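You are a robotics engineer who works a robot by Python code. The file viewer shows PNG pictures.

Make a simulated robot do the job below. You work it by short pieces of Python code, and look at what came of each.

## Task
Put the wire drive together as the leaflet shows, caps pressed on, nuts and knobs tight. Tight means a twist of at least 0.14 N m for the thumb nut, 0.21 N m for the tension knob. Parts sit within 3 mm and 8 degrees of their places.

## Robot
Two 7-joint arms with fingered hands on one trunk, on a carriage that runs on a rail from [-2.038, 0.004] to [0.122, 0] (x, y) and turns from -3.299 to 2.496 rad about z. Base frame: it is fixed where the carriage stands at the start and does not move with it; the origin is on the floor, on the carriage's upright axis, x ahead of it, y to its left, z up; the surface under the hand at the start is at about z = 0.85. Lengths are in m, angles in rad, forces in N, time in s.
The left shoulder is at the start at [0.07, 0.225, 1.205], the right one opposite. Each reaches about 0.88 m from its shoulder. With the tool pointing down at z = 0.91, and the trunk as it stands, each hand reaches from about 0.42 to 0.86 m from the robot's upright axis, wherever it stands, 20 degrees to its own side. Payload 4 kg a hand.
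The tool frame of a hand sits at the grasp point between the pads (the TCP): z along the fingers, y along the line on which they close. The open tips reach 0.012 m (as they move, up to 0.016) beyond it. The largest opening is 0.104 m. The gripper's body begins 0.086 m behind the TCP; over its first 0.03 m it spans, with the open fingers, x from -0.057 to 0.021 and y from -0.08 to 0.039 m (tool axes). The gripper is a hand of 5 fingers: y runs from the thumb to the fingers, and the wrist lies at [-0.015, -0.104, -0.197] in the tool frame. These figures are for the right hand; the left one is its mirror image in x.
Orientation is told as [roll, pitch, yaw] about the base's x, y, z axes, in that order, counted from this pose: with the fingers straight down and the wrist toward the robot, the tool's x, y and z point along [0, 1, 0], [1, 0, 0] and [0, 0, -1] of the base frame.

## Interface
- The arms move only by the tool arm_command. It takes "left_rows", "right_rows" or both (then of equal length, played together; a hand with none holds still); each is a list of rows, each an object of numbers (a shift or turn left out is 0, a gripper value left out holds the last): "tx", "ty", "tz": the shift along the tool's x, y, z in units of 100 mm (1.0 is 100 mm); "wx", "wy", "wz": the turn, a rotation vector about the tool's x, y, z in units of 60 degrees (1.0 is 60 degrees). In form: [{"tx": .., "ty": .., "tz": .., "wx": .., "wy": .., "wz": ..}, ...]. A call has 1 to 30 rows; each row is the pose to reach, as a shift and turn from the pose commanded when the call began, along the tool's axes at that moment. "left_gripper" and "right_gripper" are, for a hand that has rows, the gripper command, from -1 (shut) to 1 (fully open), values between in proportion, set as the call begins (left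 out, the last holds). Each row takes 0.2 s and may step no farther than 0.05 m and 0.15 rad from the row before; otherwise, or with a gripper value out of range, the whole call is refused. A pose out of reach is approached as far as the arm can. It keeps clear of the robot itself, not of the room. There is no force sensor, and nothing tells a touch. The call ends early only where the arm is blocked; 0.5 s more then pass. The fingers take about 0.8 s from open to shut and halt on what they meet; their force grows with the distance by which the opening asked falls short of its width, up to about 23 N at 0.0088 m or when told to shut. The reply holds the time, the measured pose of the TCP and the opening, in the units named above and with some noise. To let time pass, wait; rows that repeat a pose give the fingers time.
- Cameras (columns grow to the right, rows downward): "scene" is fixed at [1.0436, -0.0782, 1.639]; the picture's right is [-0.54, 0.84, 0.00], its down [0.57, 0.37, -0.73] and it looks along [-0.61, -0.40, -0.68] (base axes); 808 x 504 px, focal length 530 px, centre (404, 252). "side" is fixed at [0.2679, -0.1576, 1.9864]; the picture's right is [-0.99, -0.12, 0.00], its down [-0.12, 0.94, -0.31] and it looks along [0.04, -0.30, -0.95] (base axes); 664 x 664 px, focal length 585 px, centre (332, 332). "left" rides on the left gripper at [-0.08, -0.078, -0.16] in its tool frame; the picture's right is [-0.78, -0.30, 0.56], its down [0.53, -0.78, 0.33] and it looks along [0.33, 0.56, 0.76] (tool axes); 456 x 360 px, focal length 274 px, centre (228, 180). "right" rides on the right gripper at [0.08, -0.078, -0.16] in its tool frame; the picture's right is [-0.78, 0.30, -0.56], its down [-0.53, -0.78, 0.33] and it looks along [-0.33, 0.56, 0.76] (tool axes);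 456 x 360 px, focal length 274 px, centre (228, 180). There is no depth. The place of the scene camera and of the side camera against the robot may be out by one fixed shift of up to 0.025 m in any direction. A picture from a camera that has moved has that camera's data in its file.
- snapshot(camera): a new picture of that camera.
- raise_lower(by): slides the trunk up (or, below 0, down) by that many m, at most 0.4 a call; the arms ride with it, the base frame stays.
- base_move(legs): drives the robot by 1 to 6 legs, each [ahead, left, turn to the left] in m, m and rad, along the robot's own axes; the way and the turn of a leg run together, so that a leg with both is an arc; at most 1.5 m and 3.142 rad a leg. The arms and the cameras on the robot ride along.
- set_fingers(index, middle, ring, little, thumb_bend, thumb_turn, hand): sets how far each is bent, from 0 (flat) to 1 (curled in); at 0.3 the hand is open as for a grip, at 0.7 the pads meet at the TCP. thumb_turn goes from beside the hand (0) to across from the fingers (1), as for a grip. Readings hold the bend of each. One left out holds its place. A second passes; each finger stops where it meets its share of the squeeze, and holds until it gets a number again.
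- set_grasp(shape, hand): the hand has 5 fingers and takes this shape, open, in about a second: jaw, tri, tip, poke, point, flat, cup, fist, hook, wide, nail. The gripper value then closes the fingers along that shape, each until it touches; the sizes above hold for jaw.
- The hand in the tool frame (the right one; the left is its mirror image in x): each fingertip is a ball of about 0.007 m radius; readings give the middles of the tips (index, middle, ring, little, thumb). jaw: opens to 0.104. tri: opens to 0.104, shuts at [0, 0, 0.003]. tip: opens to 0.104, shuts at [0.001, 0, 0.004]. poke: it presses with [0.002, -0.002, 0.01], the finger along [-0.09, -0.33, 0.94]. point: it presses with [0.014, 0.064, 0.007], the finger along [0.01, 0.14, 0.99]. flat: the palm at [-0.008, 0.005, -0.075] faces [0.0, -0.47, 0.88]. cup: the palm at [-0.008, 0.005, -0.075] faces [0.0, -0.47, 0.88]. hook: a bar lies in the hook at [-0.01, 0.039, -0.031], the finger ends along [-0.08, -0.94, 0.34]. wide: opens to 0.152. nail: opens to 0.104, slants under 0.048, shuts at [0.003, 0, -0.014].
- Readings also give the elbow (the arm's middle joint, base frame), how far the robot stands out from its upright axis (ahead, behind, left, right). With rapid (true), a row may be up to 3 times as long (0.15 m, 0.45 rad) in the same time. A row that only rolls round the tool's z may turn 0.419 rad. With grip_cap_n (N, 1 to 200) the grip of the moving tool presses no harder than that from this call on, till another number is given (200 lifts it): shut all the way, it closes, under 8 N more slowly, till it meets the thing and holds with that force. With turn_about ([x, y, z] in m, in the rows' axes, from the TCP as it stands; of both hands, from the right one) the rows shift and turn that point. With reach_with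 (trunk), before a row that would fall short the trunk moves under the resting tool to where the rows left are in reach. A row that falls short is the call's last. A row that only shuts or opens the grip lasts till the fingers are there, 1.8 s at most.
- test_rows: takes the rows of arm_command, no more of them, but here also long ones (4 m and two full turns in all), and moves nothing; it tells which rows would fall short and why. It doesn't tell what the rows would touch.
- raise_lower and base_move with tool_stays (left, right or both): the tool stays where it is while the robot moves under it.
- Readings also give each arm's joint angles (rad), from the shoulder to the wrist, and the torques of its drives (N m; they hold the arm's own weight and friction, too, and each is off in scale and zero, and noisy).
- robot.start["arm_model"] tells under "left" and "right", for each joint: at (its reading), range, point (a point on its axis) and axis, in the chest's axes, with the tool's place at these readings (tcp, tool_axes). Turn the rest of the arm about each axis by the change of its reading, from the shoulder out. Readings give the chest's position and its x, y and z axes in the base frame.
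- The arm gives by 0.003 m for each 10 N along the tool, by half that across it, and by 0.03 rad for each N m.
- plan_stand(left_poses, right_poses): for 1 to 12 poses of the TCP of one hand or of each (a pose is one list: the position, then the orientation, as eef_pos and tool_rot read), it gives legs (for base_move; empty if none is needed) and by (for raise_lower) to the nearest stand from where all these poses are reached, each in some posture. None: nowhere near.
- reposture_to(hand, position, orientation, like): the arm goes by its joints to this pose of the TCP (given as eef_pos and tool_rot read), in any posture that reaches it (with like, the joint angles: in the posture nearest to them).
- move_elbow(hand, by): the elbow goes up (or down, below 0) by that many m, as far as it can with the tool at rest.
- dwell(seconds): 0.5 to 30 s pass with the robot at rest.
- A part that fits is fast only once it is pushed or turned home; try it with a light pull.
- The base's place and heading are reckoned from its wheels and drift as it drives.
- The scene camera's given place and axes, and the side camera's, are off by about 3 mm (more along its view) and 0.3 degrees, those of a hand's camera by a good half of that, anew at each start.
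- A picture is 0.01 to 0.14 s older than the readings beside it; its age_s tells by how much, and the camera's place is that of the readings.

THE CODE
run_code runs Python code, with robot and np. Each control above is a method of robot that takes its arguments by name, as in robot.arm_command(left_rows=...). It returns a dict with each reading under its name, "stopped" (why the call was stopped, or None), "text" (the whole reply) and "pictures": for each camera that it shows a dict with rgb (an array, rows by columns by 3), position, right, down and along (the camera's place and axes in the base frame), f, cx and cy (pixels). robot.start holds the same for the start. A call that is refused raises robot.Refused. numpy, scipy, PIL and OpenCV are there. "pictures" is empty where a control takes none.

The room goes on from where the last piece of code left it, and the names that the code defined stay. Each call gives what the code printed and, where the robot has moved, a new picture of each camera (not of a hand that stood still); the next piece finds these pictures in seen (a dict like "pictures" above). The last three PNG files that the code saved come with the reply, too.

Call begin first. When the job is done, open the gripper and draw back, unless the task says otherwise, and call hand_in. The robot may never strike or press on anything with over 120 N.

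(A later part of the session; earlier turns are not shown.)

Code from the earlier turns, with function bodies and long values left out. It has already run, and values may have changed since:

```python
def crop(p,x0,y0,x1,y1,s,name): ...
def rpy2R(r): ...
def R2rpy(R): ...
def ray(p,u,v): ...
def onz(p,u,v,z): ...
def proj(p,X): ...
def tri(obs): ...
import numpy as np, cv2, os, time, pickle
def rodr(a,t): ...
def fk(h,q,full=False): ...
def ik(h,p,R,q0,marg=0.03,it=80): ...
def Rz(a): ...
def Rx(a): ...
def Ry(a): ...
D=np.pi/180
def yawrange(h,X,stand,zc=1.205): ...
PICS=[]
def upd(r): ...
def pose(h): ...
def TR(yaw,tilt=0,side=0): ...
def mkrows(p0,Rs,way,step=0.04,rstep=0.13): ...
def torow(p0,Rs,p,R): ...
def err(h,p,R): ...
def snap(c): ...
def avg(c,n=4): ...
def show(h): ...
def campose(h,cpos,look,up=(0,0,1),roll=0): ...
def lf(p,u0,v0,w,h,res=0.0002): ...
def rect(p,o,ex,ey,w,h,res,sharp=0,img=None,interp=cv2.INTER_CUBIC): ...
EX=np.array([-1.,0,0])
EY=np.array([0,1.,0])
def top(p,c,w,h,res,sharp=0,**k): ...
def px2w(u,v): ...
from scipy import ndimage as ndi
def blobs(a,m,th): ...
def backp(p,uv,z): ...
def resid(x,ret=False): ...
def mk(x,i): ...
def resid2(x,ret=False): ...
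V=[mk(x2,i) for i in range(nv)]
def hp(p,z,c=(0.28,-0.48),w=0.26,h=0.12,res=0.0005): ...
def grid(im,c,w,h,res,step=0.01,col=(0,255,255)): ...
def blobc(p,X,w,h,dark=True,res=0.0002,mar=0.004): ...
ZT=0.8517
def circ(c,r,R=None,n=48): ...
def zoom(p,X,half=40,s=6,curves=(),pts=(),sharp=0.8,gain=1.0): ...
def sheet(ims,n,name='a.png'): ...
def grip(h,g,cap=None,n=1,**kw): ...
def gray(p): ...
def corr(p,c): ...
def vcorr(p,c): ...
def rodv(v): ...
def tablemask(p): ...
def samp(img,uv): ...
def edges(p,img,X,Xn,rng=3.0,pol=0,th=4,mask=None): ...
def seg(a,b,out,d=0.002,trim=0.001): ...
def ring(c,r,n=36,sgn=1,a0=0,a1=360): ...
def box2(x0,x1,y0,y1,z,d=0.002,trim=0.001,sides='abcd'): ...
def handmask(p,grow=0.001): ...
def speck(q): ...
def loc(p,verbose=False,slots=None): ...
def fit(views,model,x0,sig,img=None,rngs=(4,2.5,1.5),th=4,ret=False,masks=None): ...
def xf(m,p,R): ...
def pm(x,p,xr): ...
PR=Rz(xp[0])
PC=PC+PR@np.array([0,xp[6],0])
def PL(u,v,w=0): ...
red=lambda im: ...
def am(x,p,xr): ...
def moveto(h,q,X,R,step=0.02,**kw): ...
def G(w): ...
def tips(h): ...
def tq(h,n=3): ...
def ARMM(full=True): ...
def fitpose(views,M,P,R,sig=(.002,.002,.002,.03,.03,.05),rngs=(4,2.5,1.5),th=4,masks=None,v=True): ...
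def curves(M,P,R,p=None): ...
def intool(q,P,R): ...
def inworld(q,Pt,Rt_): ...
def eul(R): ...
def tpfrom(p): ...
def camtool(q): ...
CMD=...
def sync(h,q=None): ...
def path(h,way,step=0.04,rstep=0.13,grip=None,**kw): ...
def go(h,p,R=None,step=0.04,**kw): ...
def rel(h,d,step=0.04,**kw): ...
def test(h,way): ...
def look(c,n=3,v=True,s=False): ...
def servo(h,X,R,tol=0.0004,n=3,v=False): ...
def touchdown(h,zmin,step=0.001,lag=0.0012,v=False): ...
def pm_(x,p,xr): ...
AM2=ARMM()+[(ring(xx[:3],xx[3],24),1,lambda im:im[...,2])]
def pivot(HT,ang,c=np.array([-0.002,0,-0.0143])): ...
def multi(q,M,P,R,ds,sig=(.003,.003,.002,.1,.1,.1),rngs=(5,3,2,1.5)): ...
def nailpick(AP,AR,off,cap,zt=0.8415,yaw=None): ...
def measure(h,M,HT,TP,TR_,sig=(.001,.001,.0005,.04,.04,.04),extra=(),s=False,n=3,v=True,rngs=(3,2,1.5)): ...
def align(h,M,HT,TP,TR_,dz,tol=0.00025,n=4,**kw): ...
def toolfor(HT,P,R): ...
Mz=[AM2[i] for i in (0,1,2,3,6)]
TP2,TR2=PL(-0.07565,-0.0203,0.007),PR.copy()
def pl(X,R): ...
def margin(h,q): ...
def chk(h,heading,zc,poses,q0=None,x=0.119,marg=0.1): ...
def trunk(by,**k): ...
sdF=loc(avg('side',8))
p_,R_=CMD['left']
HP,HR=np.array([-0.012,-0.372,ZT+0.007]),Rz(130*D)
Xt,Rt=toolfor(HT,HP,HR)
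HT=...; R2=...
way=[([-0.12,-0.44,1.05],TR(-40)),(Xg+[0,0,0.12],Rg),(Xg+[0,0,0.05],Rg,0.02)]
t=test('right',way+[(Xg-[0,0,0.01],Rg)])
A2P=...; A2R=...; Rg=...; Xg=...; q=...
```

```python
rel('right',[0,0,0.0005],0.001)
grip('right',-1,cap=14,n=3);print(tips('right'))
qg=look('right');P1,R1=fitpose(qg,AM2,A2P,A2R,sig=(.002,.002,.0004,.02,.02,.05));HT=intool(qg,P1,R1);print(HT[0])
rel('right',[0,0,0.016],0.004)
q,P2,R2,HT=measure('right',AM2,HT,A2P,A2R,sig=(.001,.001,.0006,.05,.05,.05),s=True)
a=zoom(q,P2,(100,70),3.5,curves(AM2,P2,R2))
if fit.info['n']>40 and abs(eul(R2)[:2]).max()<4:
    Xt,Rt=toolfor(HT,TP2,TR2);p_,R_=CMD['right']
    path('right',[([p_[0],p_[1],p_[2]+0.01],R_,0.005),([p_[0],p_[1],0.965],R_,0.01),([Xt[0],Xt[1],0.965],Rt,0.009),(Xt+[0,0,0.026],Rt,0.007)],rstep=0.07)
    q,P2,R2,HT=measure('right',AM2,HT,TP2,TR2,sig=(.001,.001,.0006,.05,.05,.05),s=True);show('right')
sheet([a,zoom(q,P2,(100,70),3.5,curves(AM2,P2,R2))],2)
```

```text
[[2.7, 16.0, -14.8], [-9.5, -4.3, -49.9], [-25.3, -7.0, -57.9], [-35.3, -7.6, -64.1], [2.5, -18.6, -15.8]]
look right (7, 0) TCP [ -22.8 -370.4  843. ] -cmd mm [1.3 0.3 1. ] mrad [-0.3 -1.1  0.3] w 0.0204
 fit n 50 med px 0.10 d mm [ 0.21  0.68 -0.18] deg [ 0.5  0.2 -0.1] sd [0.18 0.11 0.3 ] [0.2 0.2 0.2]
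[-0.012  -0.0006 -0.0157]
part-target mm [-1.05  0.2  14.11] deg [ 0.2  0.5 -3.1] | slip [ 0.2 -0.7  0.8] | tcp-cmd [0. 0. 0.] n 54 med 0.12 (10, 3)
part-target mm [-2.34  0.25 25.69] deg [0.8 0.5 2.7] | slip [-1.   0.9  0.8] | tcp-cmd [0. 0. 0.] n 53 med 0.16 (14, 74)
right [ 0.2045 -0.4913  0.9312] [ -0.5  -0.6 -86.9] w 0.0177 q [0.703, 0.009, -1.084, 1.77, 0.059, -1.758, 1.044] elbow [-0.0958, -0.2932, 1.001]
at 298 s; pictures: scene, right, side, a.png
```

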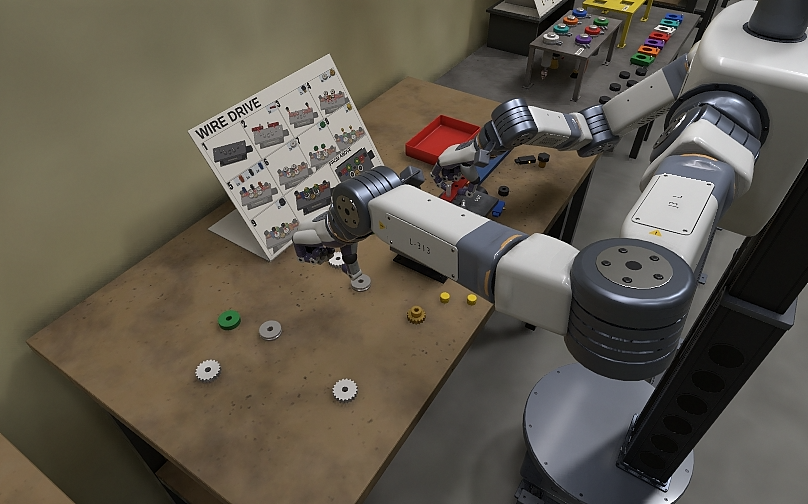

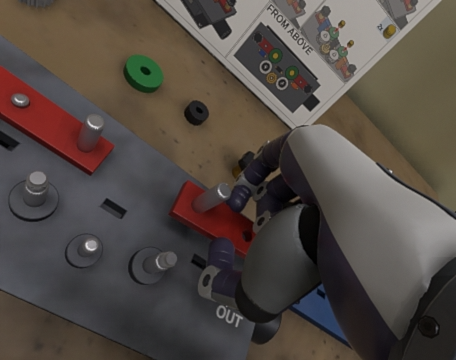

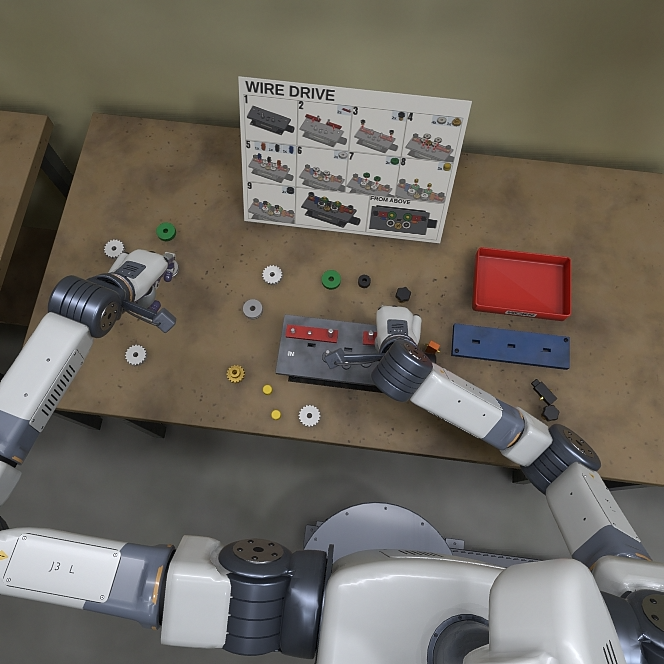

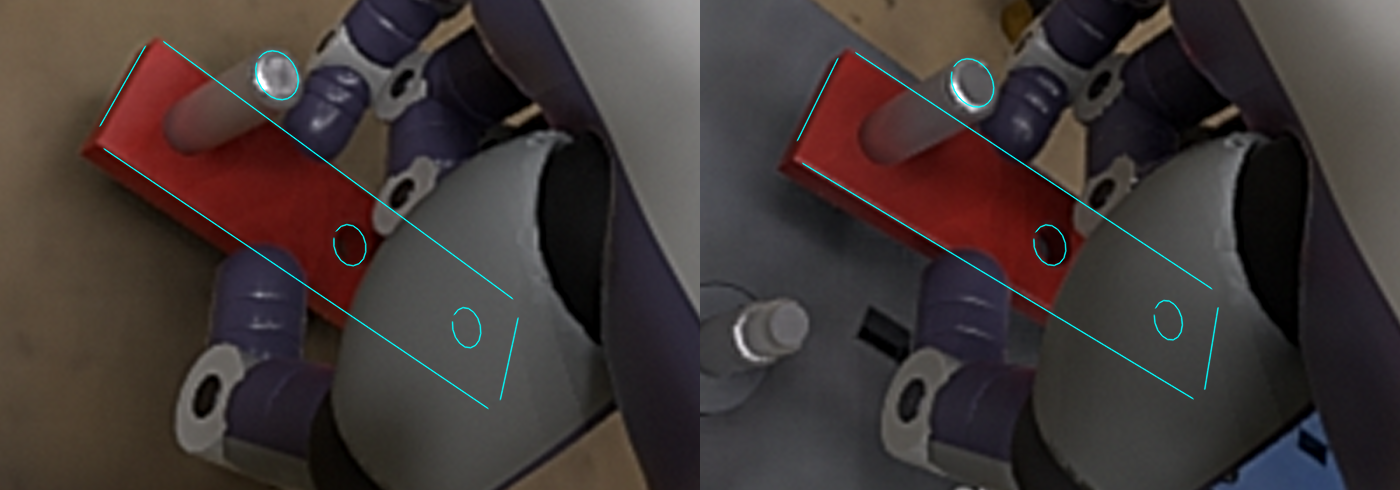

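```python
print(TR(-165,-20)[:,2])
go('left',(0.45,-0.51,0.985),TR(-165,-20),0.03);show('left')
ql=look('left',s=True)
q,P2,R2,HT=measure('right',AM2,HT,TP2,TR2,sig=(.001,.001,.001,.05,.05,.05),s=True,extra=('left',))
q,P2,R2,HT=align('right',AM2,HT,TP2,TR2,0.019,sig=(.001,.001,.001,.05,.05,.05),extra=('left',),tol=0.0004,n=3)
ql=look('left')
sheet([zoom(q,P2,(100,70),3.5,curves(AM2,P2,R2)),zoom(ql,P2,(60,49),5,curves(AM2,P2,R2))],2)
```

```text
[-0.3304 -0.0885 -0.9397]
left [ 0.4506 -0.5104  0.9826] [  -0.2  -20.4 -165.2] w 0.0387 q [0.559, 1.155, -0.572, 1.506, 2.18, -1.225, -1.328] elbow [0.651, -0.1643, 1.1378]
look left (22, 114) TCP [ 450.5 -510.3  983.3] -cmd mm [ 0.5 -0.3 -1.7] mrad [ 2.6  8.4 -5.6] w 0.0387
part-target mm [-1.4   1.8  26.73] deg [ 0.4  0.8 -0.1] | slip [ 0.4 -1.4 -1.3] | tcp-cmd [0. 0. 0.] n 201 med 0.26 (14, 72)
part-target mm [-1.43  1.77 26.71] deg [ 0.3  0.9 -0.1] | slip [-0.   0.   0.1] | tcp-cmd [0. 0. 0.] n 201 med 0.26 (14, 72)
part-target mm [-0.12 -0.23 19.6 ] deg [-0.1  0.1 -0.1] | slip [ 0.  -0.  -0.2] | tcp-cmd [0. 0. 0.] n 203 med 0.27 (12, 56)
look left (21, 115) TCP [ 450.7 -510.6  983.5] -cmd mm [ 0.2 -0.3  0.1] mrad [ 0.4 -1.   2.3] w 0.0387
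at 301 s; pictures: scene, right, left, side, a.png
```

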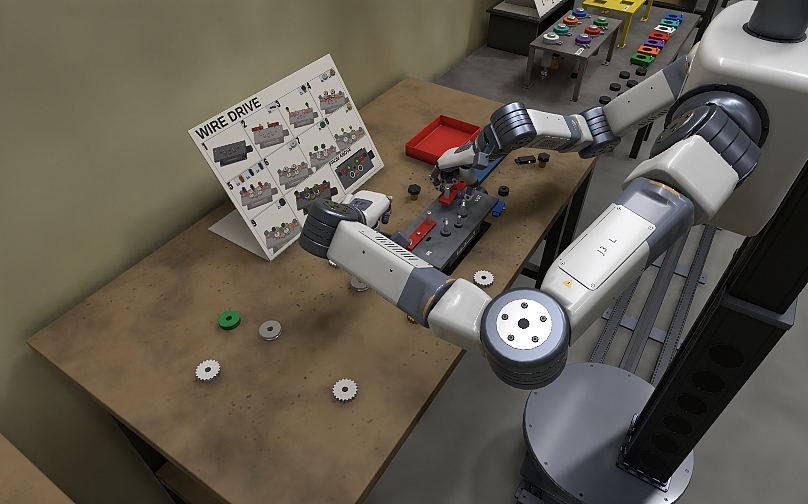

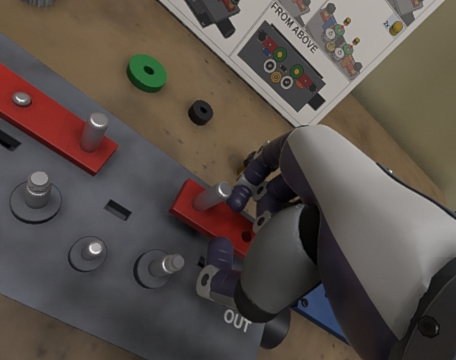

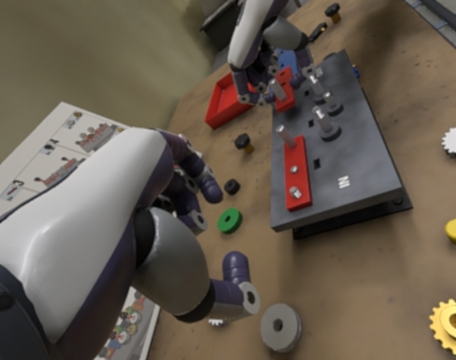

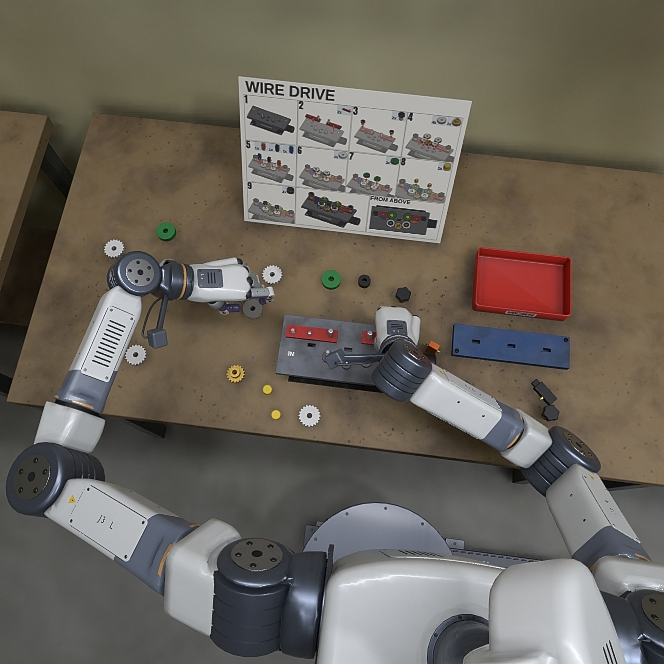

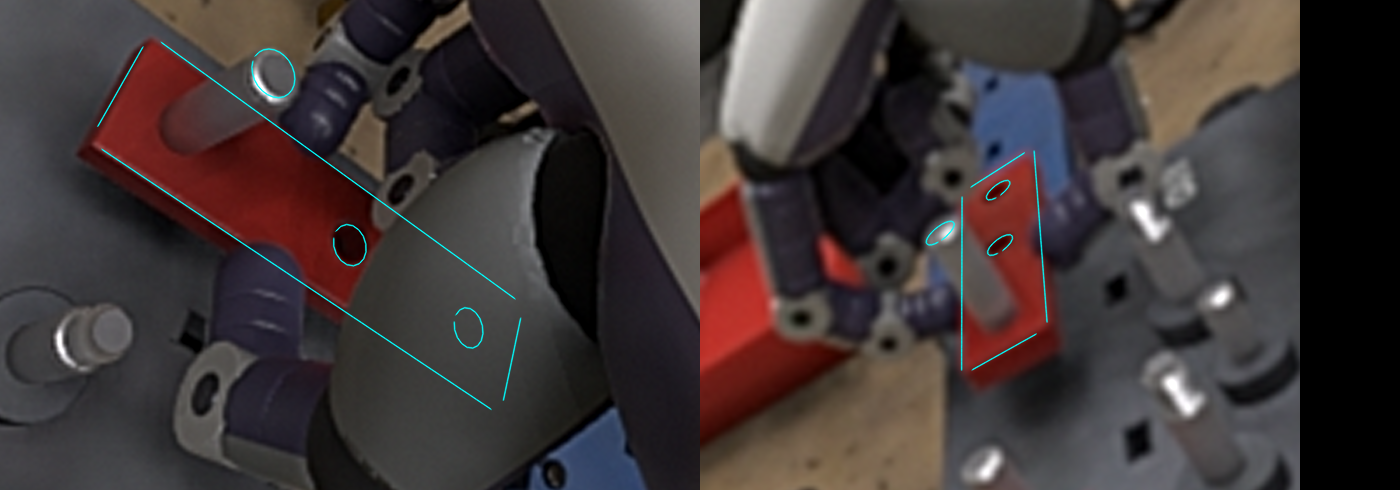

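```python
H2=HT
for dz in(0.003,0.002,0.002,0.002,0.002,0.003,0.003,0.002):
    rel('right',[0,0,-dz],0.001);q,P2,R2,H2=measure('right',AM2,H2,TP2,TR2,extra=('left',),n=2)
    if camtool(q)[0][2]-CMD['right'][0][2]>0.002 or np.abs(eul(R2@TR2.T)).max()>4:break
ql=look('left')
sheet([zoom(q,P2,(100,70),3.5,curves(AM2,P2,R2)),zoom(ql,P2,(60,49),5)],2)
```

```text
part-target mm [ 0.27 -0.2  16.64] deg [-1.1  0.1 -0.2] | slip [ 0. -0. -0.] | tcp-cmd [ 0.4 -0.  -0. ] n 202 med 0.28 (14, 55)
part-target mm [ 0.25 -0.11 13.88] deg [-1.2  0.5 -0.5] | slip [0.  0.1 0.2] | tcp-cmd [ 0.3  0.2 -0.6] n 198 med 0.30 (13, 55)
part-target mm [ 0.19 -0.21 12.47] deg [-1.1  0.4 -0.5] | slip [-0.  0. -0.] | tcp-cmd [ 0.3  0.1 -0. ] n 199 med 0.28 (13, 55)
part-target mm [ 0.09 -0.16 11.25] deg [-1.2  1.3 -0.4] | slip [-0.   0.1 -0.1] | tcp-cmd [0.2 0.3 0.7] n 201 med 0.29 (12, 55)
part-target mm [ 0.26 -0.21  9.28] deg [-1.1  4.4 -0.5] | slip [ 0.2 -0.  -0.8] | tcp-cmd [ 0.2  0.1 -0.1] n 193 med 0.29 (12, 56)
look left (21, 105) TCP [ 450.5 -510.3  983.6] -cmd mm [-0.  -0.1  0.2] mrad [ 0.5 -1.2  2.4] w 0.0387
at 304 s; pictures: scene, right, side, a.png
```

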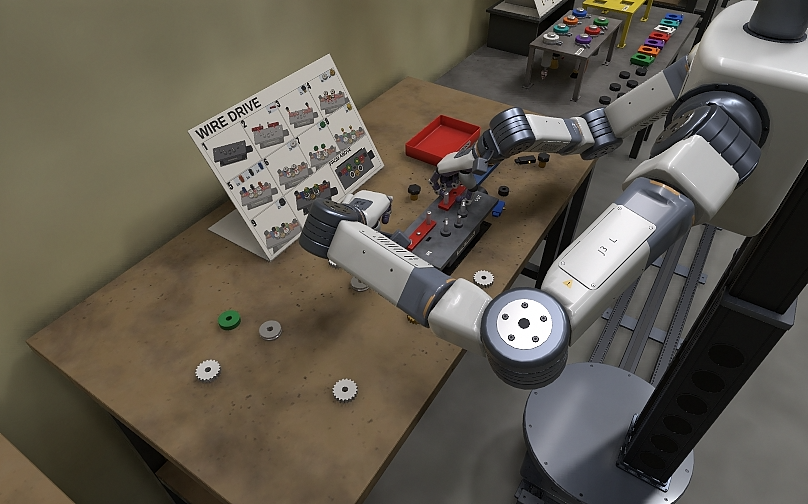

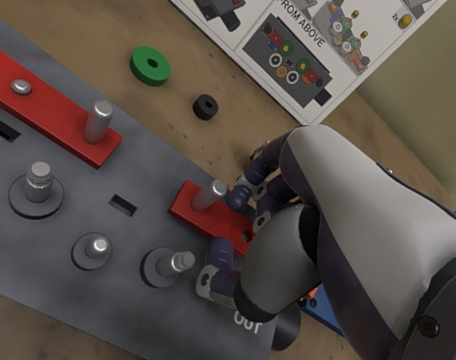

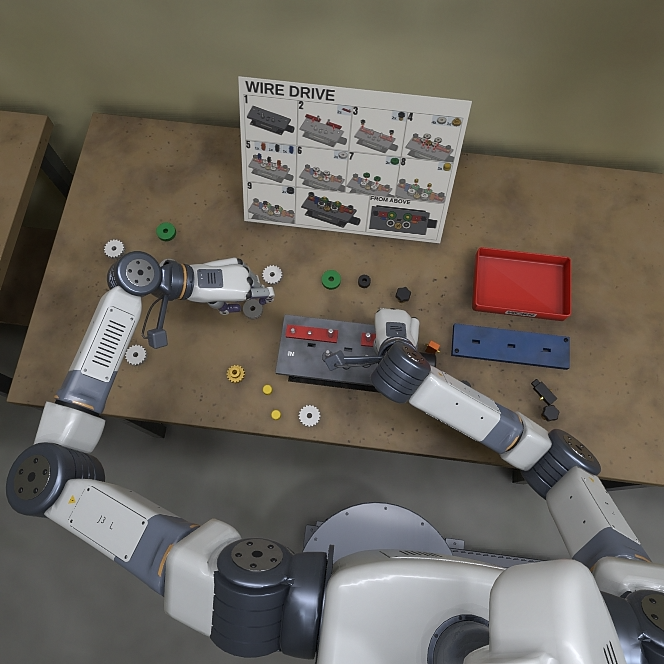

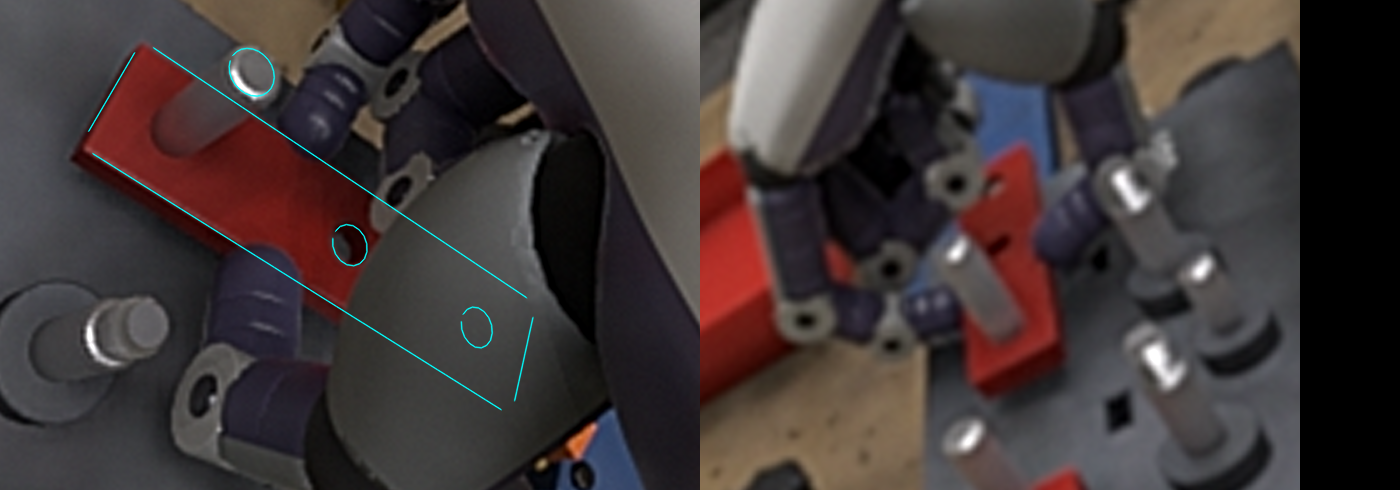

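```python
def wiggle(h,dz,a=0.0008,yaw=0.0,**kw):
    p,R=CMD[h];w=[]
    pat=[(1,0),(0,1),(-1,0),(0,-1),(0,0)]
    for i,(x,y) in enumerate(pat): w.append((p+[a*x,a*y,-dz*(i+1)/len(pat)],Rz(yaw*D*x)@R))
    return path(h,w,**kw)
for dz in(0.0,0.001,0.0015):
    wiggle('right',dz);q,P2,R2,H2=measure('right',AM2,H2,TP2,TR2,extra=('left',),n=2,sig=(.001,.001,.001,.05,.1,.05),rngs=(4,2,1.5))
ql=look('left')
sheet([zoom(q,P2,(100,70),3.5,curves(AM2,P2,R2)),zoom(ql,P2,(60,49),5)],2)
```

```text
part-target mm [ 0.06 -0.02  8.65] deg [-1.6  2.  -0.6] | slip [-0.1 -0.3  0.6] | tcp-cmd [ 0.2  0.  -0.1] n 185 med 0.31 (12, 56)
part-target mm [-0.39  0.08  7.63] deg [-1.3  2.3 -0.5] | slip [-0.1 -0.  -0.1] | tcp-cmd [-0.2  0.1 -0.3] n 182 med 0.32 (13, 57)
part-target mm [-0.16  0.16  6.74] deg [-1.5  2.5 -0.6] | slip [ 0. -0.  0.] | tcp-cmd [-0.   0.2  0.4] n 188 med 0.33 (13, 57)
look left (20, 89) TCP [ 450.4 -510.1  983.6] -cmd mm [-0.1  0.2  0.3] mrad [ 0.5 -0.9  2.5] w 0.0387
at 308 s; pictures: scene, side, a.png
```

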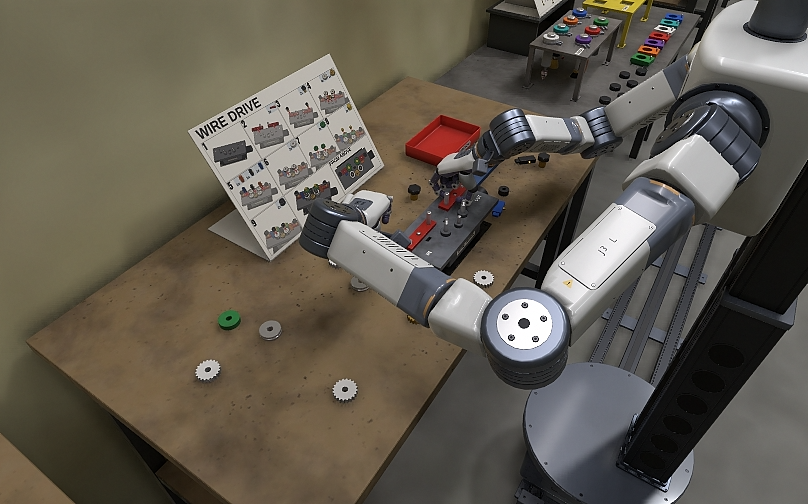

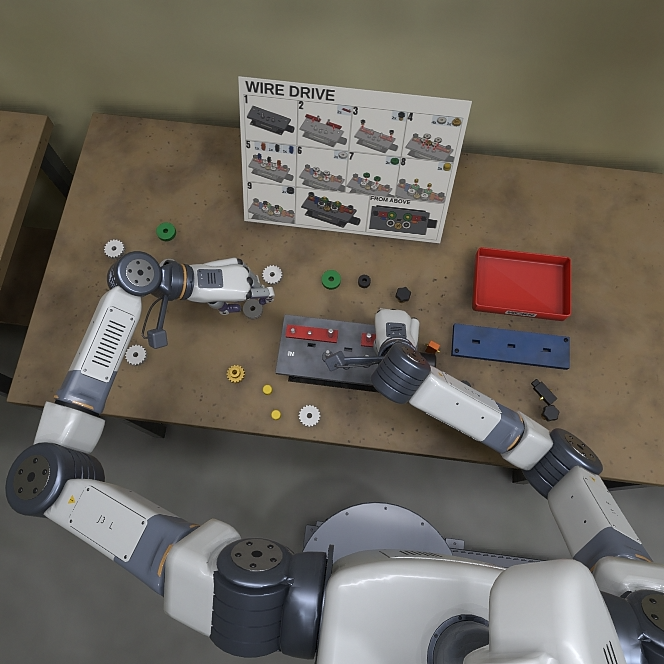

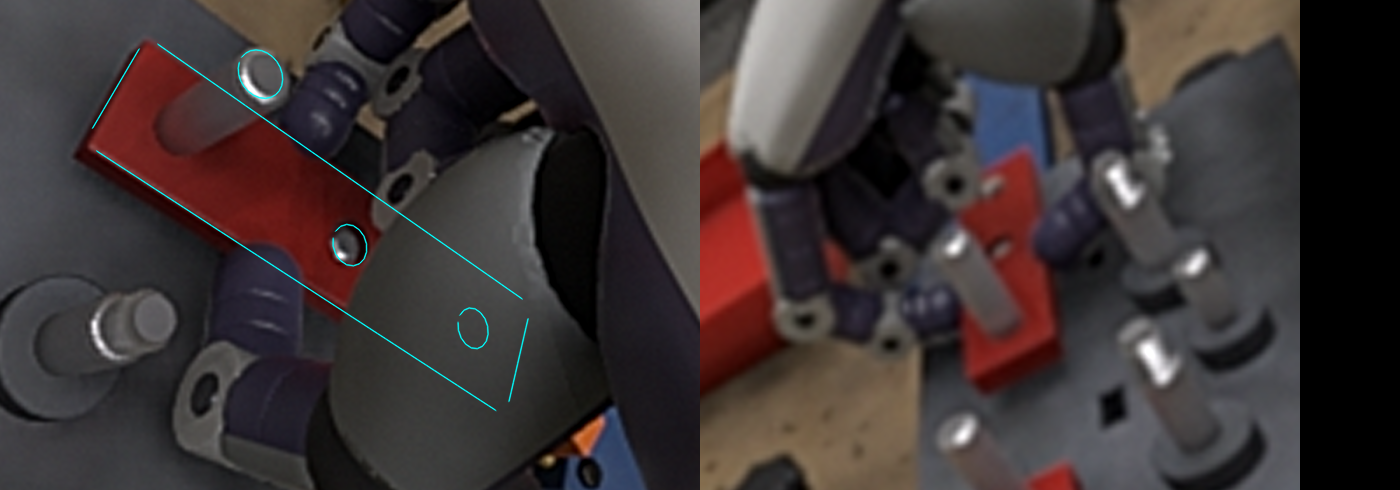

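```python
for dz in(0.002,0.002,0.002):
    wiggle('right',dz,0.0006);q,P2,R2,H2=measure('right',AM2,H2,TP2,TR2,extra=('left',),n=2,sig=(.001,.001,.001,.05,.1,.05),rngs=(4,2,1.5))
    if camtool(q)[0][2]-CMD['right'][0][2]>0.002:break
grip('right',G(0.034),n=2);rel('right',[0,0,0.06],0.01)
go('right',(0.10,-0.51,1.0),TR(-30),0.03)
q=look('right',s=True);ql=look('left')
for vs in([q],[ql],[q,ql]): P3,R3=fitpose(vs,Mz,TP2,TR2,sig=(.0002,.0002,.003,.02,.02,.005))
sheet([zoom(q,TP2,(70,70),4),zoom(ql,TP2,(56,56),5)],2)
```

```text
part-target mm [-0.03  0.45  5.4 ] deg [-1.6  3.9 -1.2] | slip [ 0.1 -0.9 -2. ] | tcp-cmd [ 0.1 -0.5 -1. ] n 173 med 0.31 (13, 55)
part-target mm [-0.6   0.74  4.52] deg [-1.4  4.8 -1.6] | slip [-0.4 -0.1 -0.4] | tcp-cmd [-0.1 -0.4 -0.3] n 163 med 0.30 (11, 55)
part-target mm [-0.48  1.71  4.24] deg [-0.5  4.4 -1.3] | slip [-0.2 -0.2 -0.8] | tcp-cmd [0.3 0.4 0.7] n 152 med 0.32 (12, 55)
look right (33, 114) TCP [ 101.2 -509.8  998.6] -cmd mm [ 1.2  0.2 -1.4] mrad [0.1 4.4 3.2] w 0.0348
look left (21, 121) TCP [ 450.3 -510.4  983.5] -cmd mm [-0.2 -0.1  0.2] mrad [ 1.1 -2.   1.9] w 0.0387
 fit n 135 med px 0.23 d mm [-1.15 -0.28  0.45] deg [-0.7 -0.8  0.5] sd [0.13 0.09 0.23] [0.2 0.2 0.1]
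 fit n 118 med px 0.17 d mm [-0.03  0.38  1.  ] deg [-3.2  1.1  0.1] sd [0.19 0.09 0.18] [0.3 0.2 0.1]
 fit n 233 med px 0.20 d mm [-0.51 -0.6  -0.69] deg [-4.3 -0.6  0.7] sd [0.1  0.07 0.18] [0.3 0.2 0.1]
at 318 s; pictures: scene, right, side, a.png
```

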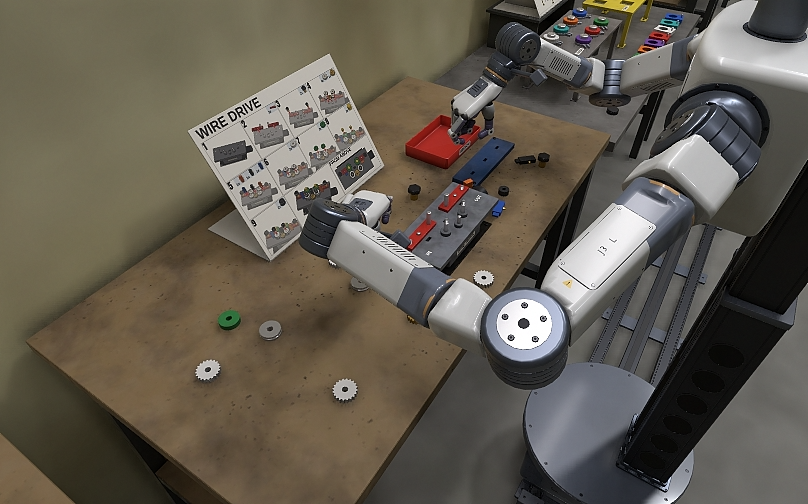

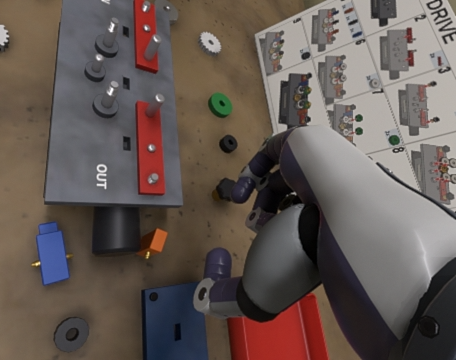

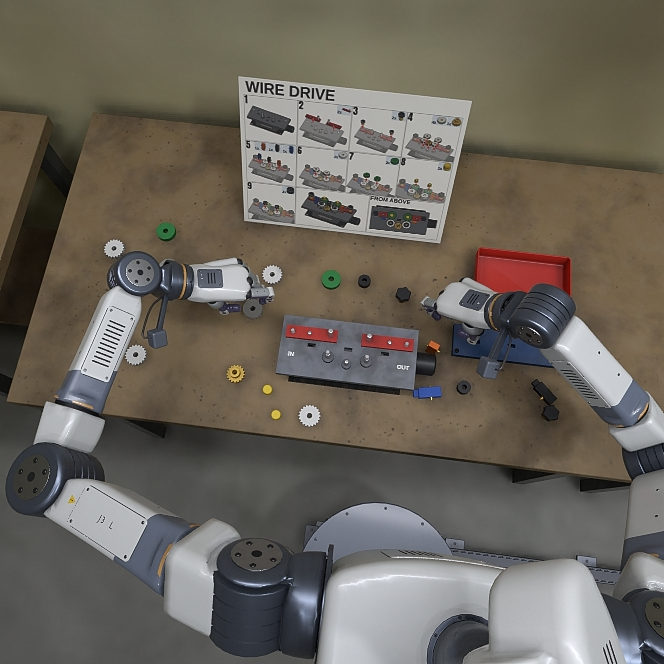

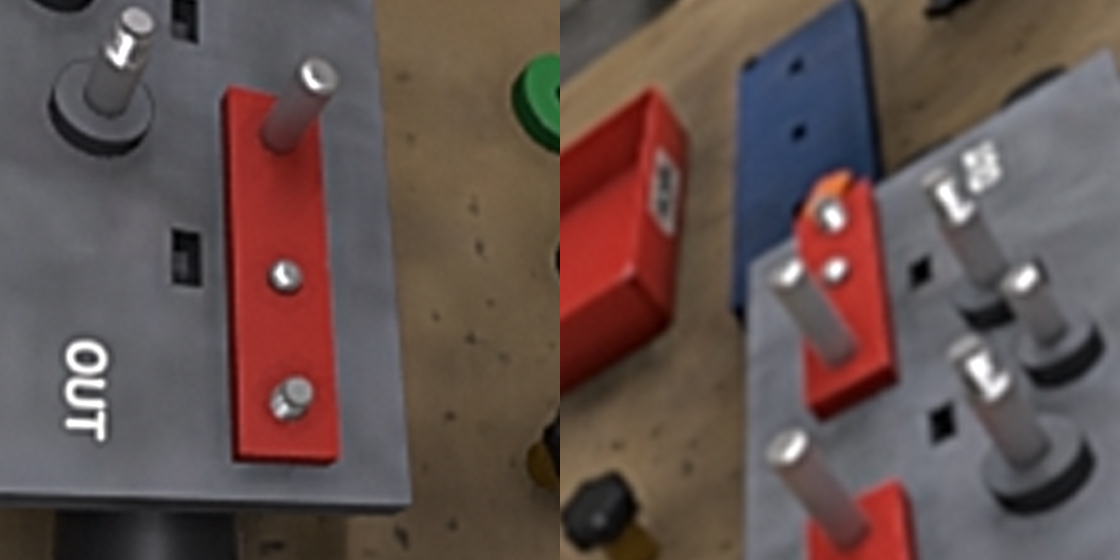

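```python
sd=loc(avg('side',6));sc=loc(avg('scene',6))
APIN={}
for k,u in(('L',0.0353),('R',-0.0353)):
    X=PL(u,-0.0203,0.037)
    x=fit([q,ql,sd],lambda x,p,xr:[(ring(x[:3],x[3],24),1,lambda im:im[...,2])],[*X,0.004],[.002,.002,.002,.0005],rngs=(2.5,1.5));APIN[k]=x[:3]
    print(k,np.round(PR.T@(x[:3]-PC)*1e3,2),x[3],fit.info['med'])
K1=np.array([0.173,-0.61,ZT+0.03]);K2=np.array([-0.122,-0.405,ZT+0.03])
sheet([zoom(V[i],K1-[0,0,0.012],28,6,gain=1.8) for i in(7,16,18,22)]+[zoom(V[i],K2-[0,0,0.012],28,6,gain=1.8) for i in(15,16)]+[zoom(loc(PICS[j]),K2-[0,0,0.012],28,6,gain=1.8) for j in[[p['id'] for p in PICS if p['cam']=='left' and abs(p['tp'][0])<0.05][k] for k in (0,-1)]],4)
```

```text
L [ 35.84 -20.62  36.26] 0.0038411075346125173 0.12215577946361175
R [-35.98 -20.35  36.53] 0.004053677606242745 0.23727870374735902
at 318 s; pictures: a.png
```

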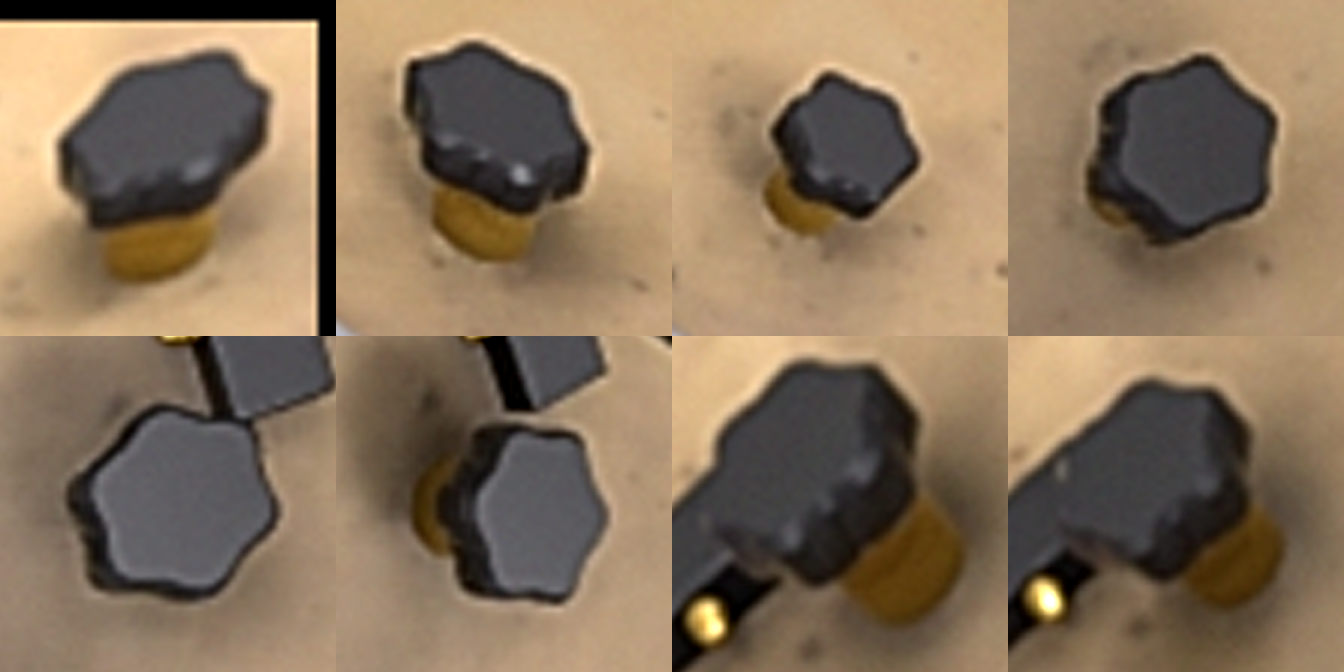

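```python
lib=r'''
def camaz(p,P,R):
    d=R.T@(p['position']-P);return np.arctan2(d[1],d[0])/D,np.arctan2(np.hypot(d[0],d[1]),d[2])
def sil(az,r,z0,z1,n=8):
    out=[]
    for s in(-1,1):
        u=np.array([np.cos((az+s*88)*D),np.sin((az+s*88)*D),0]);z=np.linspace(z0,z1,n)[:,None]*np.array([0,0,1.])
        X=u*r+z;out.append(np.stack([X,X+[0,0,1e-4],X+u*1e-4]))
    return np.concatenate(out,1)
def lobed(r0,a,k,ph,z,a0,a1,n):
    t=(a0+(np.arange(n)+.5)*(a1-a0)/n)*D
    f=lambda t:np.stack([(r0+a*np.cos(k*(t-ph)))*np.cos(t),(r0+a*np.cos(k*(t-ph)))*np.sin(t),0*t+z],1)
    X=f(t);return np.stack([X,f(t+0.005),X+np.stack([np.cos(t),np.sin(t),0*t],1)*1e-4])
lum=lambda im:im.mean(2)
yel=lambda im:(im[...,0]+im[...,1])/2-1.6*im[...,2]
def knobM(d):
    r0,a,Hh,H,rs=d
    def M(p,P,R):
        az,inc=camaz(p,P,R);out=[(lobed(r0,a,6,0,0,az+95,az+265,30),-1,lum)]
        vis=np.tan(inc)*(H-Hh)-(r0+a-rs)   # how far the stem's foot shows beyond the head
        if vis>0.003:
            w=min(75,np.degrees(np.arccos(np.clip((r0+a-np.tan(inc)*(H-Hh))/rs*0.8,-1,1)))*0.8)
            out.append((ring((0,0,-H),rs,14,1,az-w,az+w),1,yel))
        zt=-Hh-np.sqrt((r0+a)**2-rs**2)/np.tan(inc)-0.001
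        if zt>-H+0.003: out.append((sil(az,rs,-H+0.001,zt,6),1,yel))
        out.append((lobed(r0,a,6,0,-Hh,az-75,az+75,26),-1,lambda im:im[...,0]))
        return out
    return M
'''
open('lib11.py','w').write(lib);exec(lib)
lv=[loc(PICS[j]) for j in[[p['id'] for p in PICS if p['cam']=='left' and abs(p['tp'][0])<0.05][k] for k in (0,-1)]]
kv1=[V[i] for i in(7,16,17,18,22,10,8,23)];kv2=[V[15],V[16]]+lv+[sdF]
def dk(p,X,r):
    # centre of the dark top face near X
    a=top(p,X,2*r,2*r,0.0003,img=gray(p));m=ndi.binary_opening((a<0.62*np.percentile(a,85))&(a>22),iterations=8);lab,n=ndi.label(m);vv,uu=np.nonzero(lab==1+np.argmax(ndi.sum(m,lab,range(1,n+1))))
    return proj(p,X+EX*(uu.mean()*0.0003-r)+EY*(vv.mean()*0.0003-r))
def z2(p,X,u,v,s=6,h=28): return proj(p,X)+(np.array([u,v])/s-h)
K1=tri([(V[7],*z2(V[7],K1-[0,0,.012],165,125)),(V[16],*z2(V[16],K1-[0,0,.012],160,110)),(V[18],*z2(V[18],K1-[0,0,.012],183,135)),(V[22],*z2(V[22],K1-[0,0,.012],188,142))]);print(K1);K1=K1[0]
K2=tri([(V[15],*z2(V[15],K2-[0,0,.012],185,167)),(V[16],*z2(V[16],K2-[0,0,.012],205,180)),(lv[0],*z2(lv[0],K2-[0,0,.012],125,120))]);print(K2);K2=K2[0]
best=None
for ph in(0,15,30,45):
    def mod(x,p,xr):
        xr=x if xr is None else xr
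        Pk=np.array([x[0],x[1],ZT+x[6]]);Rk=Rz(x[2])
        A=knobM(xr[3:8])(p,np.array([xr[0],xr[1],ZT+xr[6]]),Rz(xr[2]));B=knobM(x[3:8])(p,Pk,Rk)
        if len(A)!=len(B):B=A
        return [(xf(m,Pk,Rk),pol,ch) for m,pol,ch in B]
    x=fit(kv1,mod,[K1[0],K1[1],ph*D,0.0145,0.0008,0.011,K1[2]-ZT,0.009],[.002,.002,.3,.002,.0005,.003,.002,.002],rngs=(3,2,1.5));print(ph,np.round(x*1e3,2),fit.info['n'],fit.info['med'])
    if best is None or fit.info['med']<best[0]:best=(fit.info['med'],x)
x=best[1];KD=x[3:8];KM=knobM(KD);K1P,K1R=np.array([x[0],x[1],ZT+x[6]]),Rz(x[2])
K2P,K2R=multi(kv2,KM,[K2[0],K2[1],K1P[2]],np.eye(3),[(0,0,0,0,0,a) for a in(0,15,30,45)],sig=(.002,.002,.0002,.001,.001,.3),rngs=(3,2,1.5))
sheet([zoom(p,K1P-[0,0,0.012],28,6,curves(KM,K1P,K1R,p),gain=1.8) for p in(V[7],V[16],V[18],V[22])]+[zoom(p,K2P-[0,0,0.012],28,6,curves(KM,K2P,K2R,p),gain=1.8) for p in kv2[:4]],4)
```

```text
(array([ 0.1752, -0.6088,  0.8832]), [0.0008, 0.0004, 0.0003, 0.0007])
(array([-0.1222, -0.4037,  0.8819]), [0.0001, 0.0006, 0.0006])
0 [ 174.93 -609.31  320.82   14.4     0.98    8.89   31.11    8.37] 617 0.12504219188321616
15 [ 174.93 -609.31  320.9    14.4     0.98    8.89   31.11    8.37] 617 0.1252241226642894
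30 [ 174.93 -609.31  320.97   14.4     0.98    8.89   31.11    8.37] 617 0.12507426484699005
45 [ 174.93 -609.28  844.5    14.39   -0.97    8.89   31.14    8.39] 624 0.12903405814801933
multi n 317 med 0.19 [-0.1215 -0.4036  0.8828] [-0.   0.  15.4]
at 318 s; pictures: a.png
```

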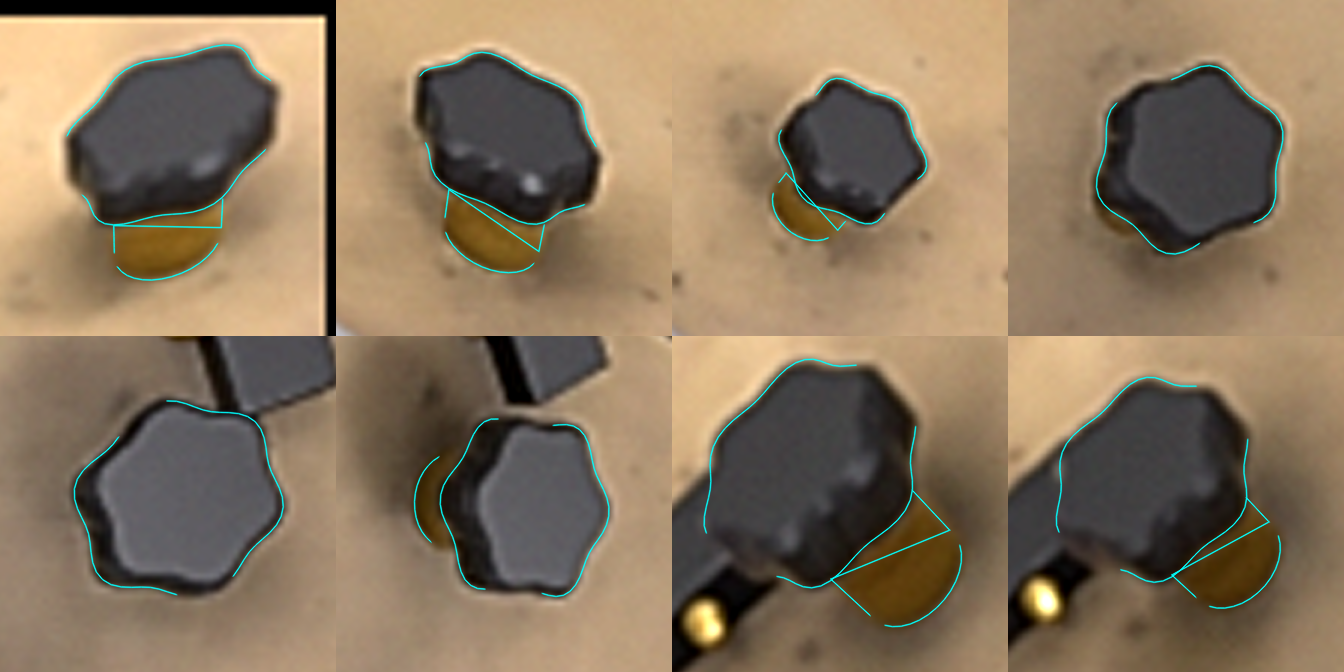

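```python
rel('right',[-0.05,0.03,0.0]);upd(robot.set_grasp(shape='tri',hand='right'))
Rg=TR(-14.6);Xg=K2P*[1,1,0]+[0,0,ZT+0.0305]
path('right',[(Xg+[0,0,0.10],Rg),(Xg+[0,0,0.03],Rg,0.02)],grip=G(0.040))
servo('right',Xg+[0,0,0.02],Rg,n=1)
go('right',Xg,Rg,0.007);q=servo('right',Xg,Rg,n=2);show('right');print(tips('right'))
P1,R1=fitpose(q,KM,K2P,K2R,sig=(.002,.002,.0003,.01,.01,.1));a=zoom(q,P1,(60,60),4,curves(KM,P1,R1,q),gain=1.6)
grip('right',-1,cap=6,n=4);print(tips('right'))
qg=look('right');P1,R1=fitpose(qg,KM,K2P,K2R,sig=(.002,.002,.0005,.1,.1,.1));print(eul(R1))
sheet([a,zoom(qg,P1,(60,60),4,curves(KM,P1,R1,qg),gain=1.6)],2)
```

```text
servo right left over mm [ 0.02 -0.36 -0.68] (22, 10)
servo right left over mm [-0.2  -0.95 -1.  ] (27, 8)
right [-0.1228 -0.4028  0.8835] [  0.   -0.1 -14.7] w 0.0408 q [0.23, 1.087, -0.531, 2.023, 1.48, -1.065, -0.798] elbow [-0.4037, -0.1224, 1.0974]
[[9.0, 27.6, 4.3], [-9.2, 26.6, 4.4], [-24.4, -7.0, -55.9], [-36.4, -7.8, -60.7], [0.4, -28.0, 3.3]]
 fit n 51 med px 0.18 d mm [0.1  0.55 0.32] deg [0.  0.1 0.3] sd [0.13 0.14 0.25] [0.2 0.3 0.7]
[[8.8, 18.6, 4.3], [-9.9, 19.7, 4.2], [-25.1, -7.7, -63.3], [-36.9, -7.8, -68.3], [-0.2, -19.1, 3.4]]
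look right (26, 8) TCP [-121.3 -402.7  883. ] -cmd mm [-0.1  0.  -0.2] mrad [ 0.4 -0.3 -0.1] w 0.0247
 fit n 34 med px 0.13 d mm [-0.11  0.04  0.19] deg [ 0.7 -0.  -0.3] sd [0.19 0.23 0.42] [0.2 0.3 0.9]
[ 0.6 -0.2 15. ]
at 327 s; pictures: scene, right, side, a.png
```

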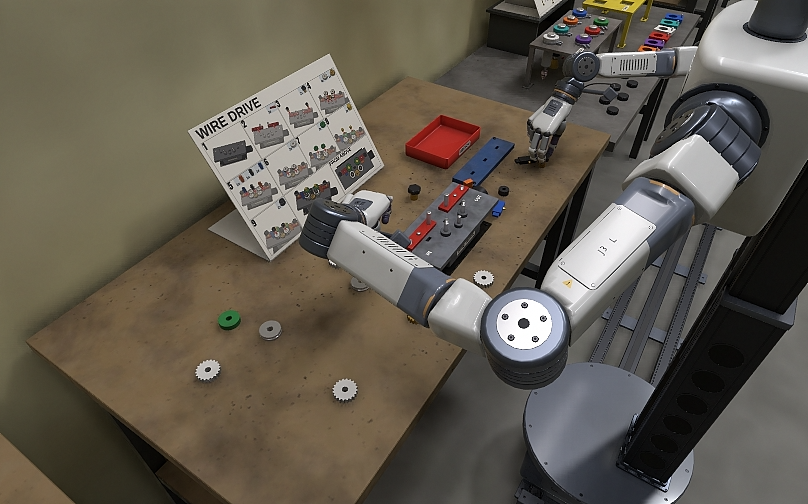

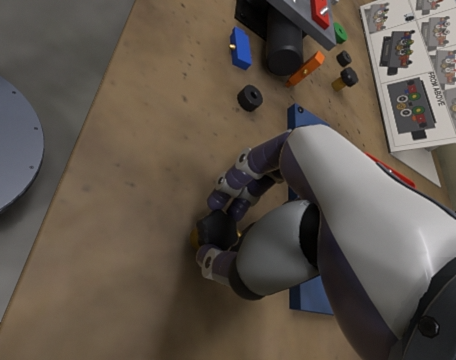

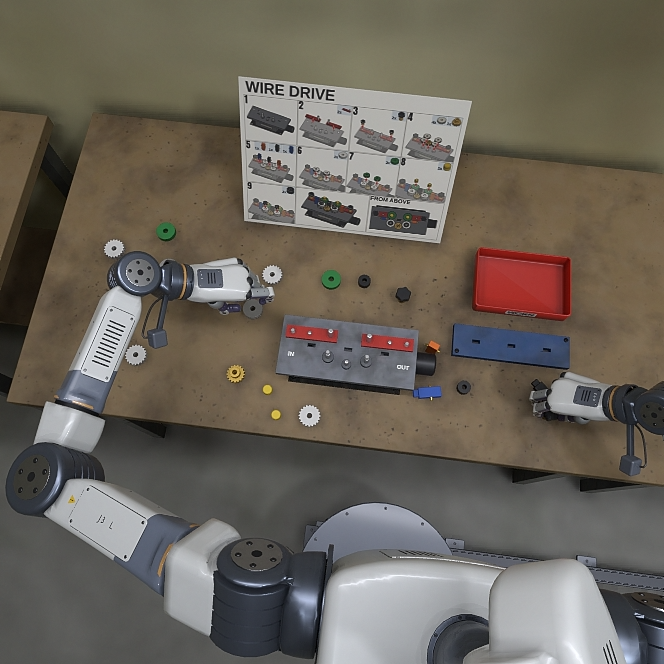

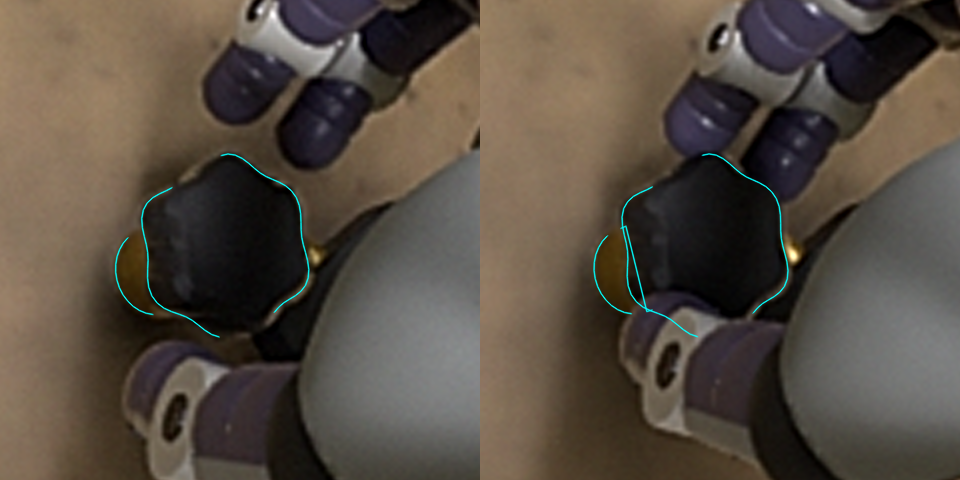

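```python
HT=intool(qg,P1,K2R);print(HT[0])
grip('right',-1,cap=12,n=2)
rel('right',[0,0,0.02],0.005)
STUD={'R':PL(-0.10785,-0.0204,0),'L':PL(0.10785,-0.0204,0)}
q,P2,R2,H2=measure('right',KM,HT,K2P,K2R,sig=(.001,.001,.0005,.05,.05,.05),s=True)
KT=STUD['R']+[0,0,0.007+KD[3]]
for y in(40,25):
    print(test('right',[(CMD['right'][0]+[0,0,0.11],CMD['right'][1]),(KT+[0,0,0.05],TR(y)),(KT,TR(y)),(KT,TR(-40)),(KT,TR(-90)),(KT,TR(-105)),(KT,TR(-120))]).split('\n')[0])
```

```text
[-0.001 -0.     0.   ]
part-target mm [ 0.13 -2.04 20.02] deg [ 0.1 -0.  -4.4] | slip [-0.3  1.  -0.3] | tcp-cmd [0. 0. 0.] n 32 med 0.08 (22, 11)
every row is in reach
every row is in reach
at 329 s; pictures: scene, right, side
```

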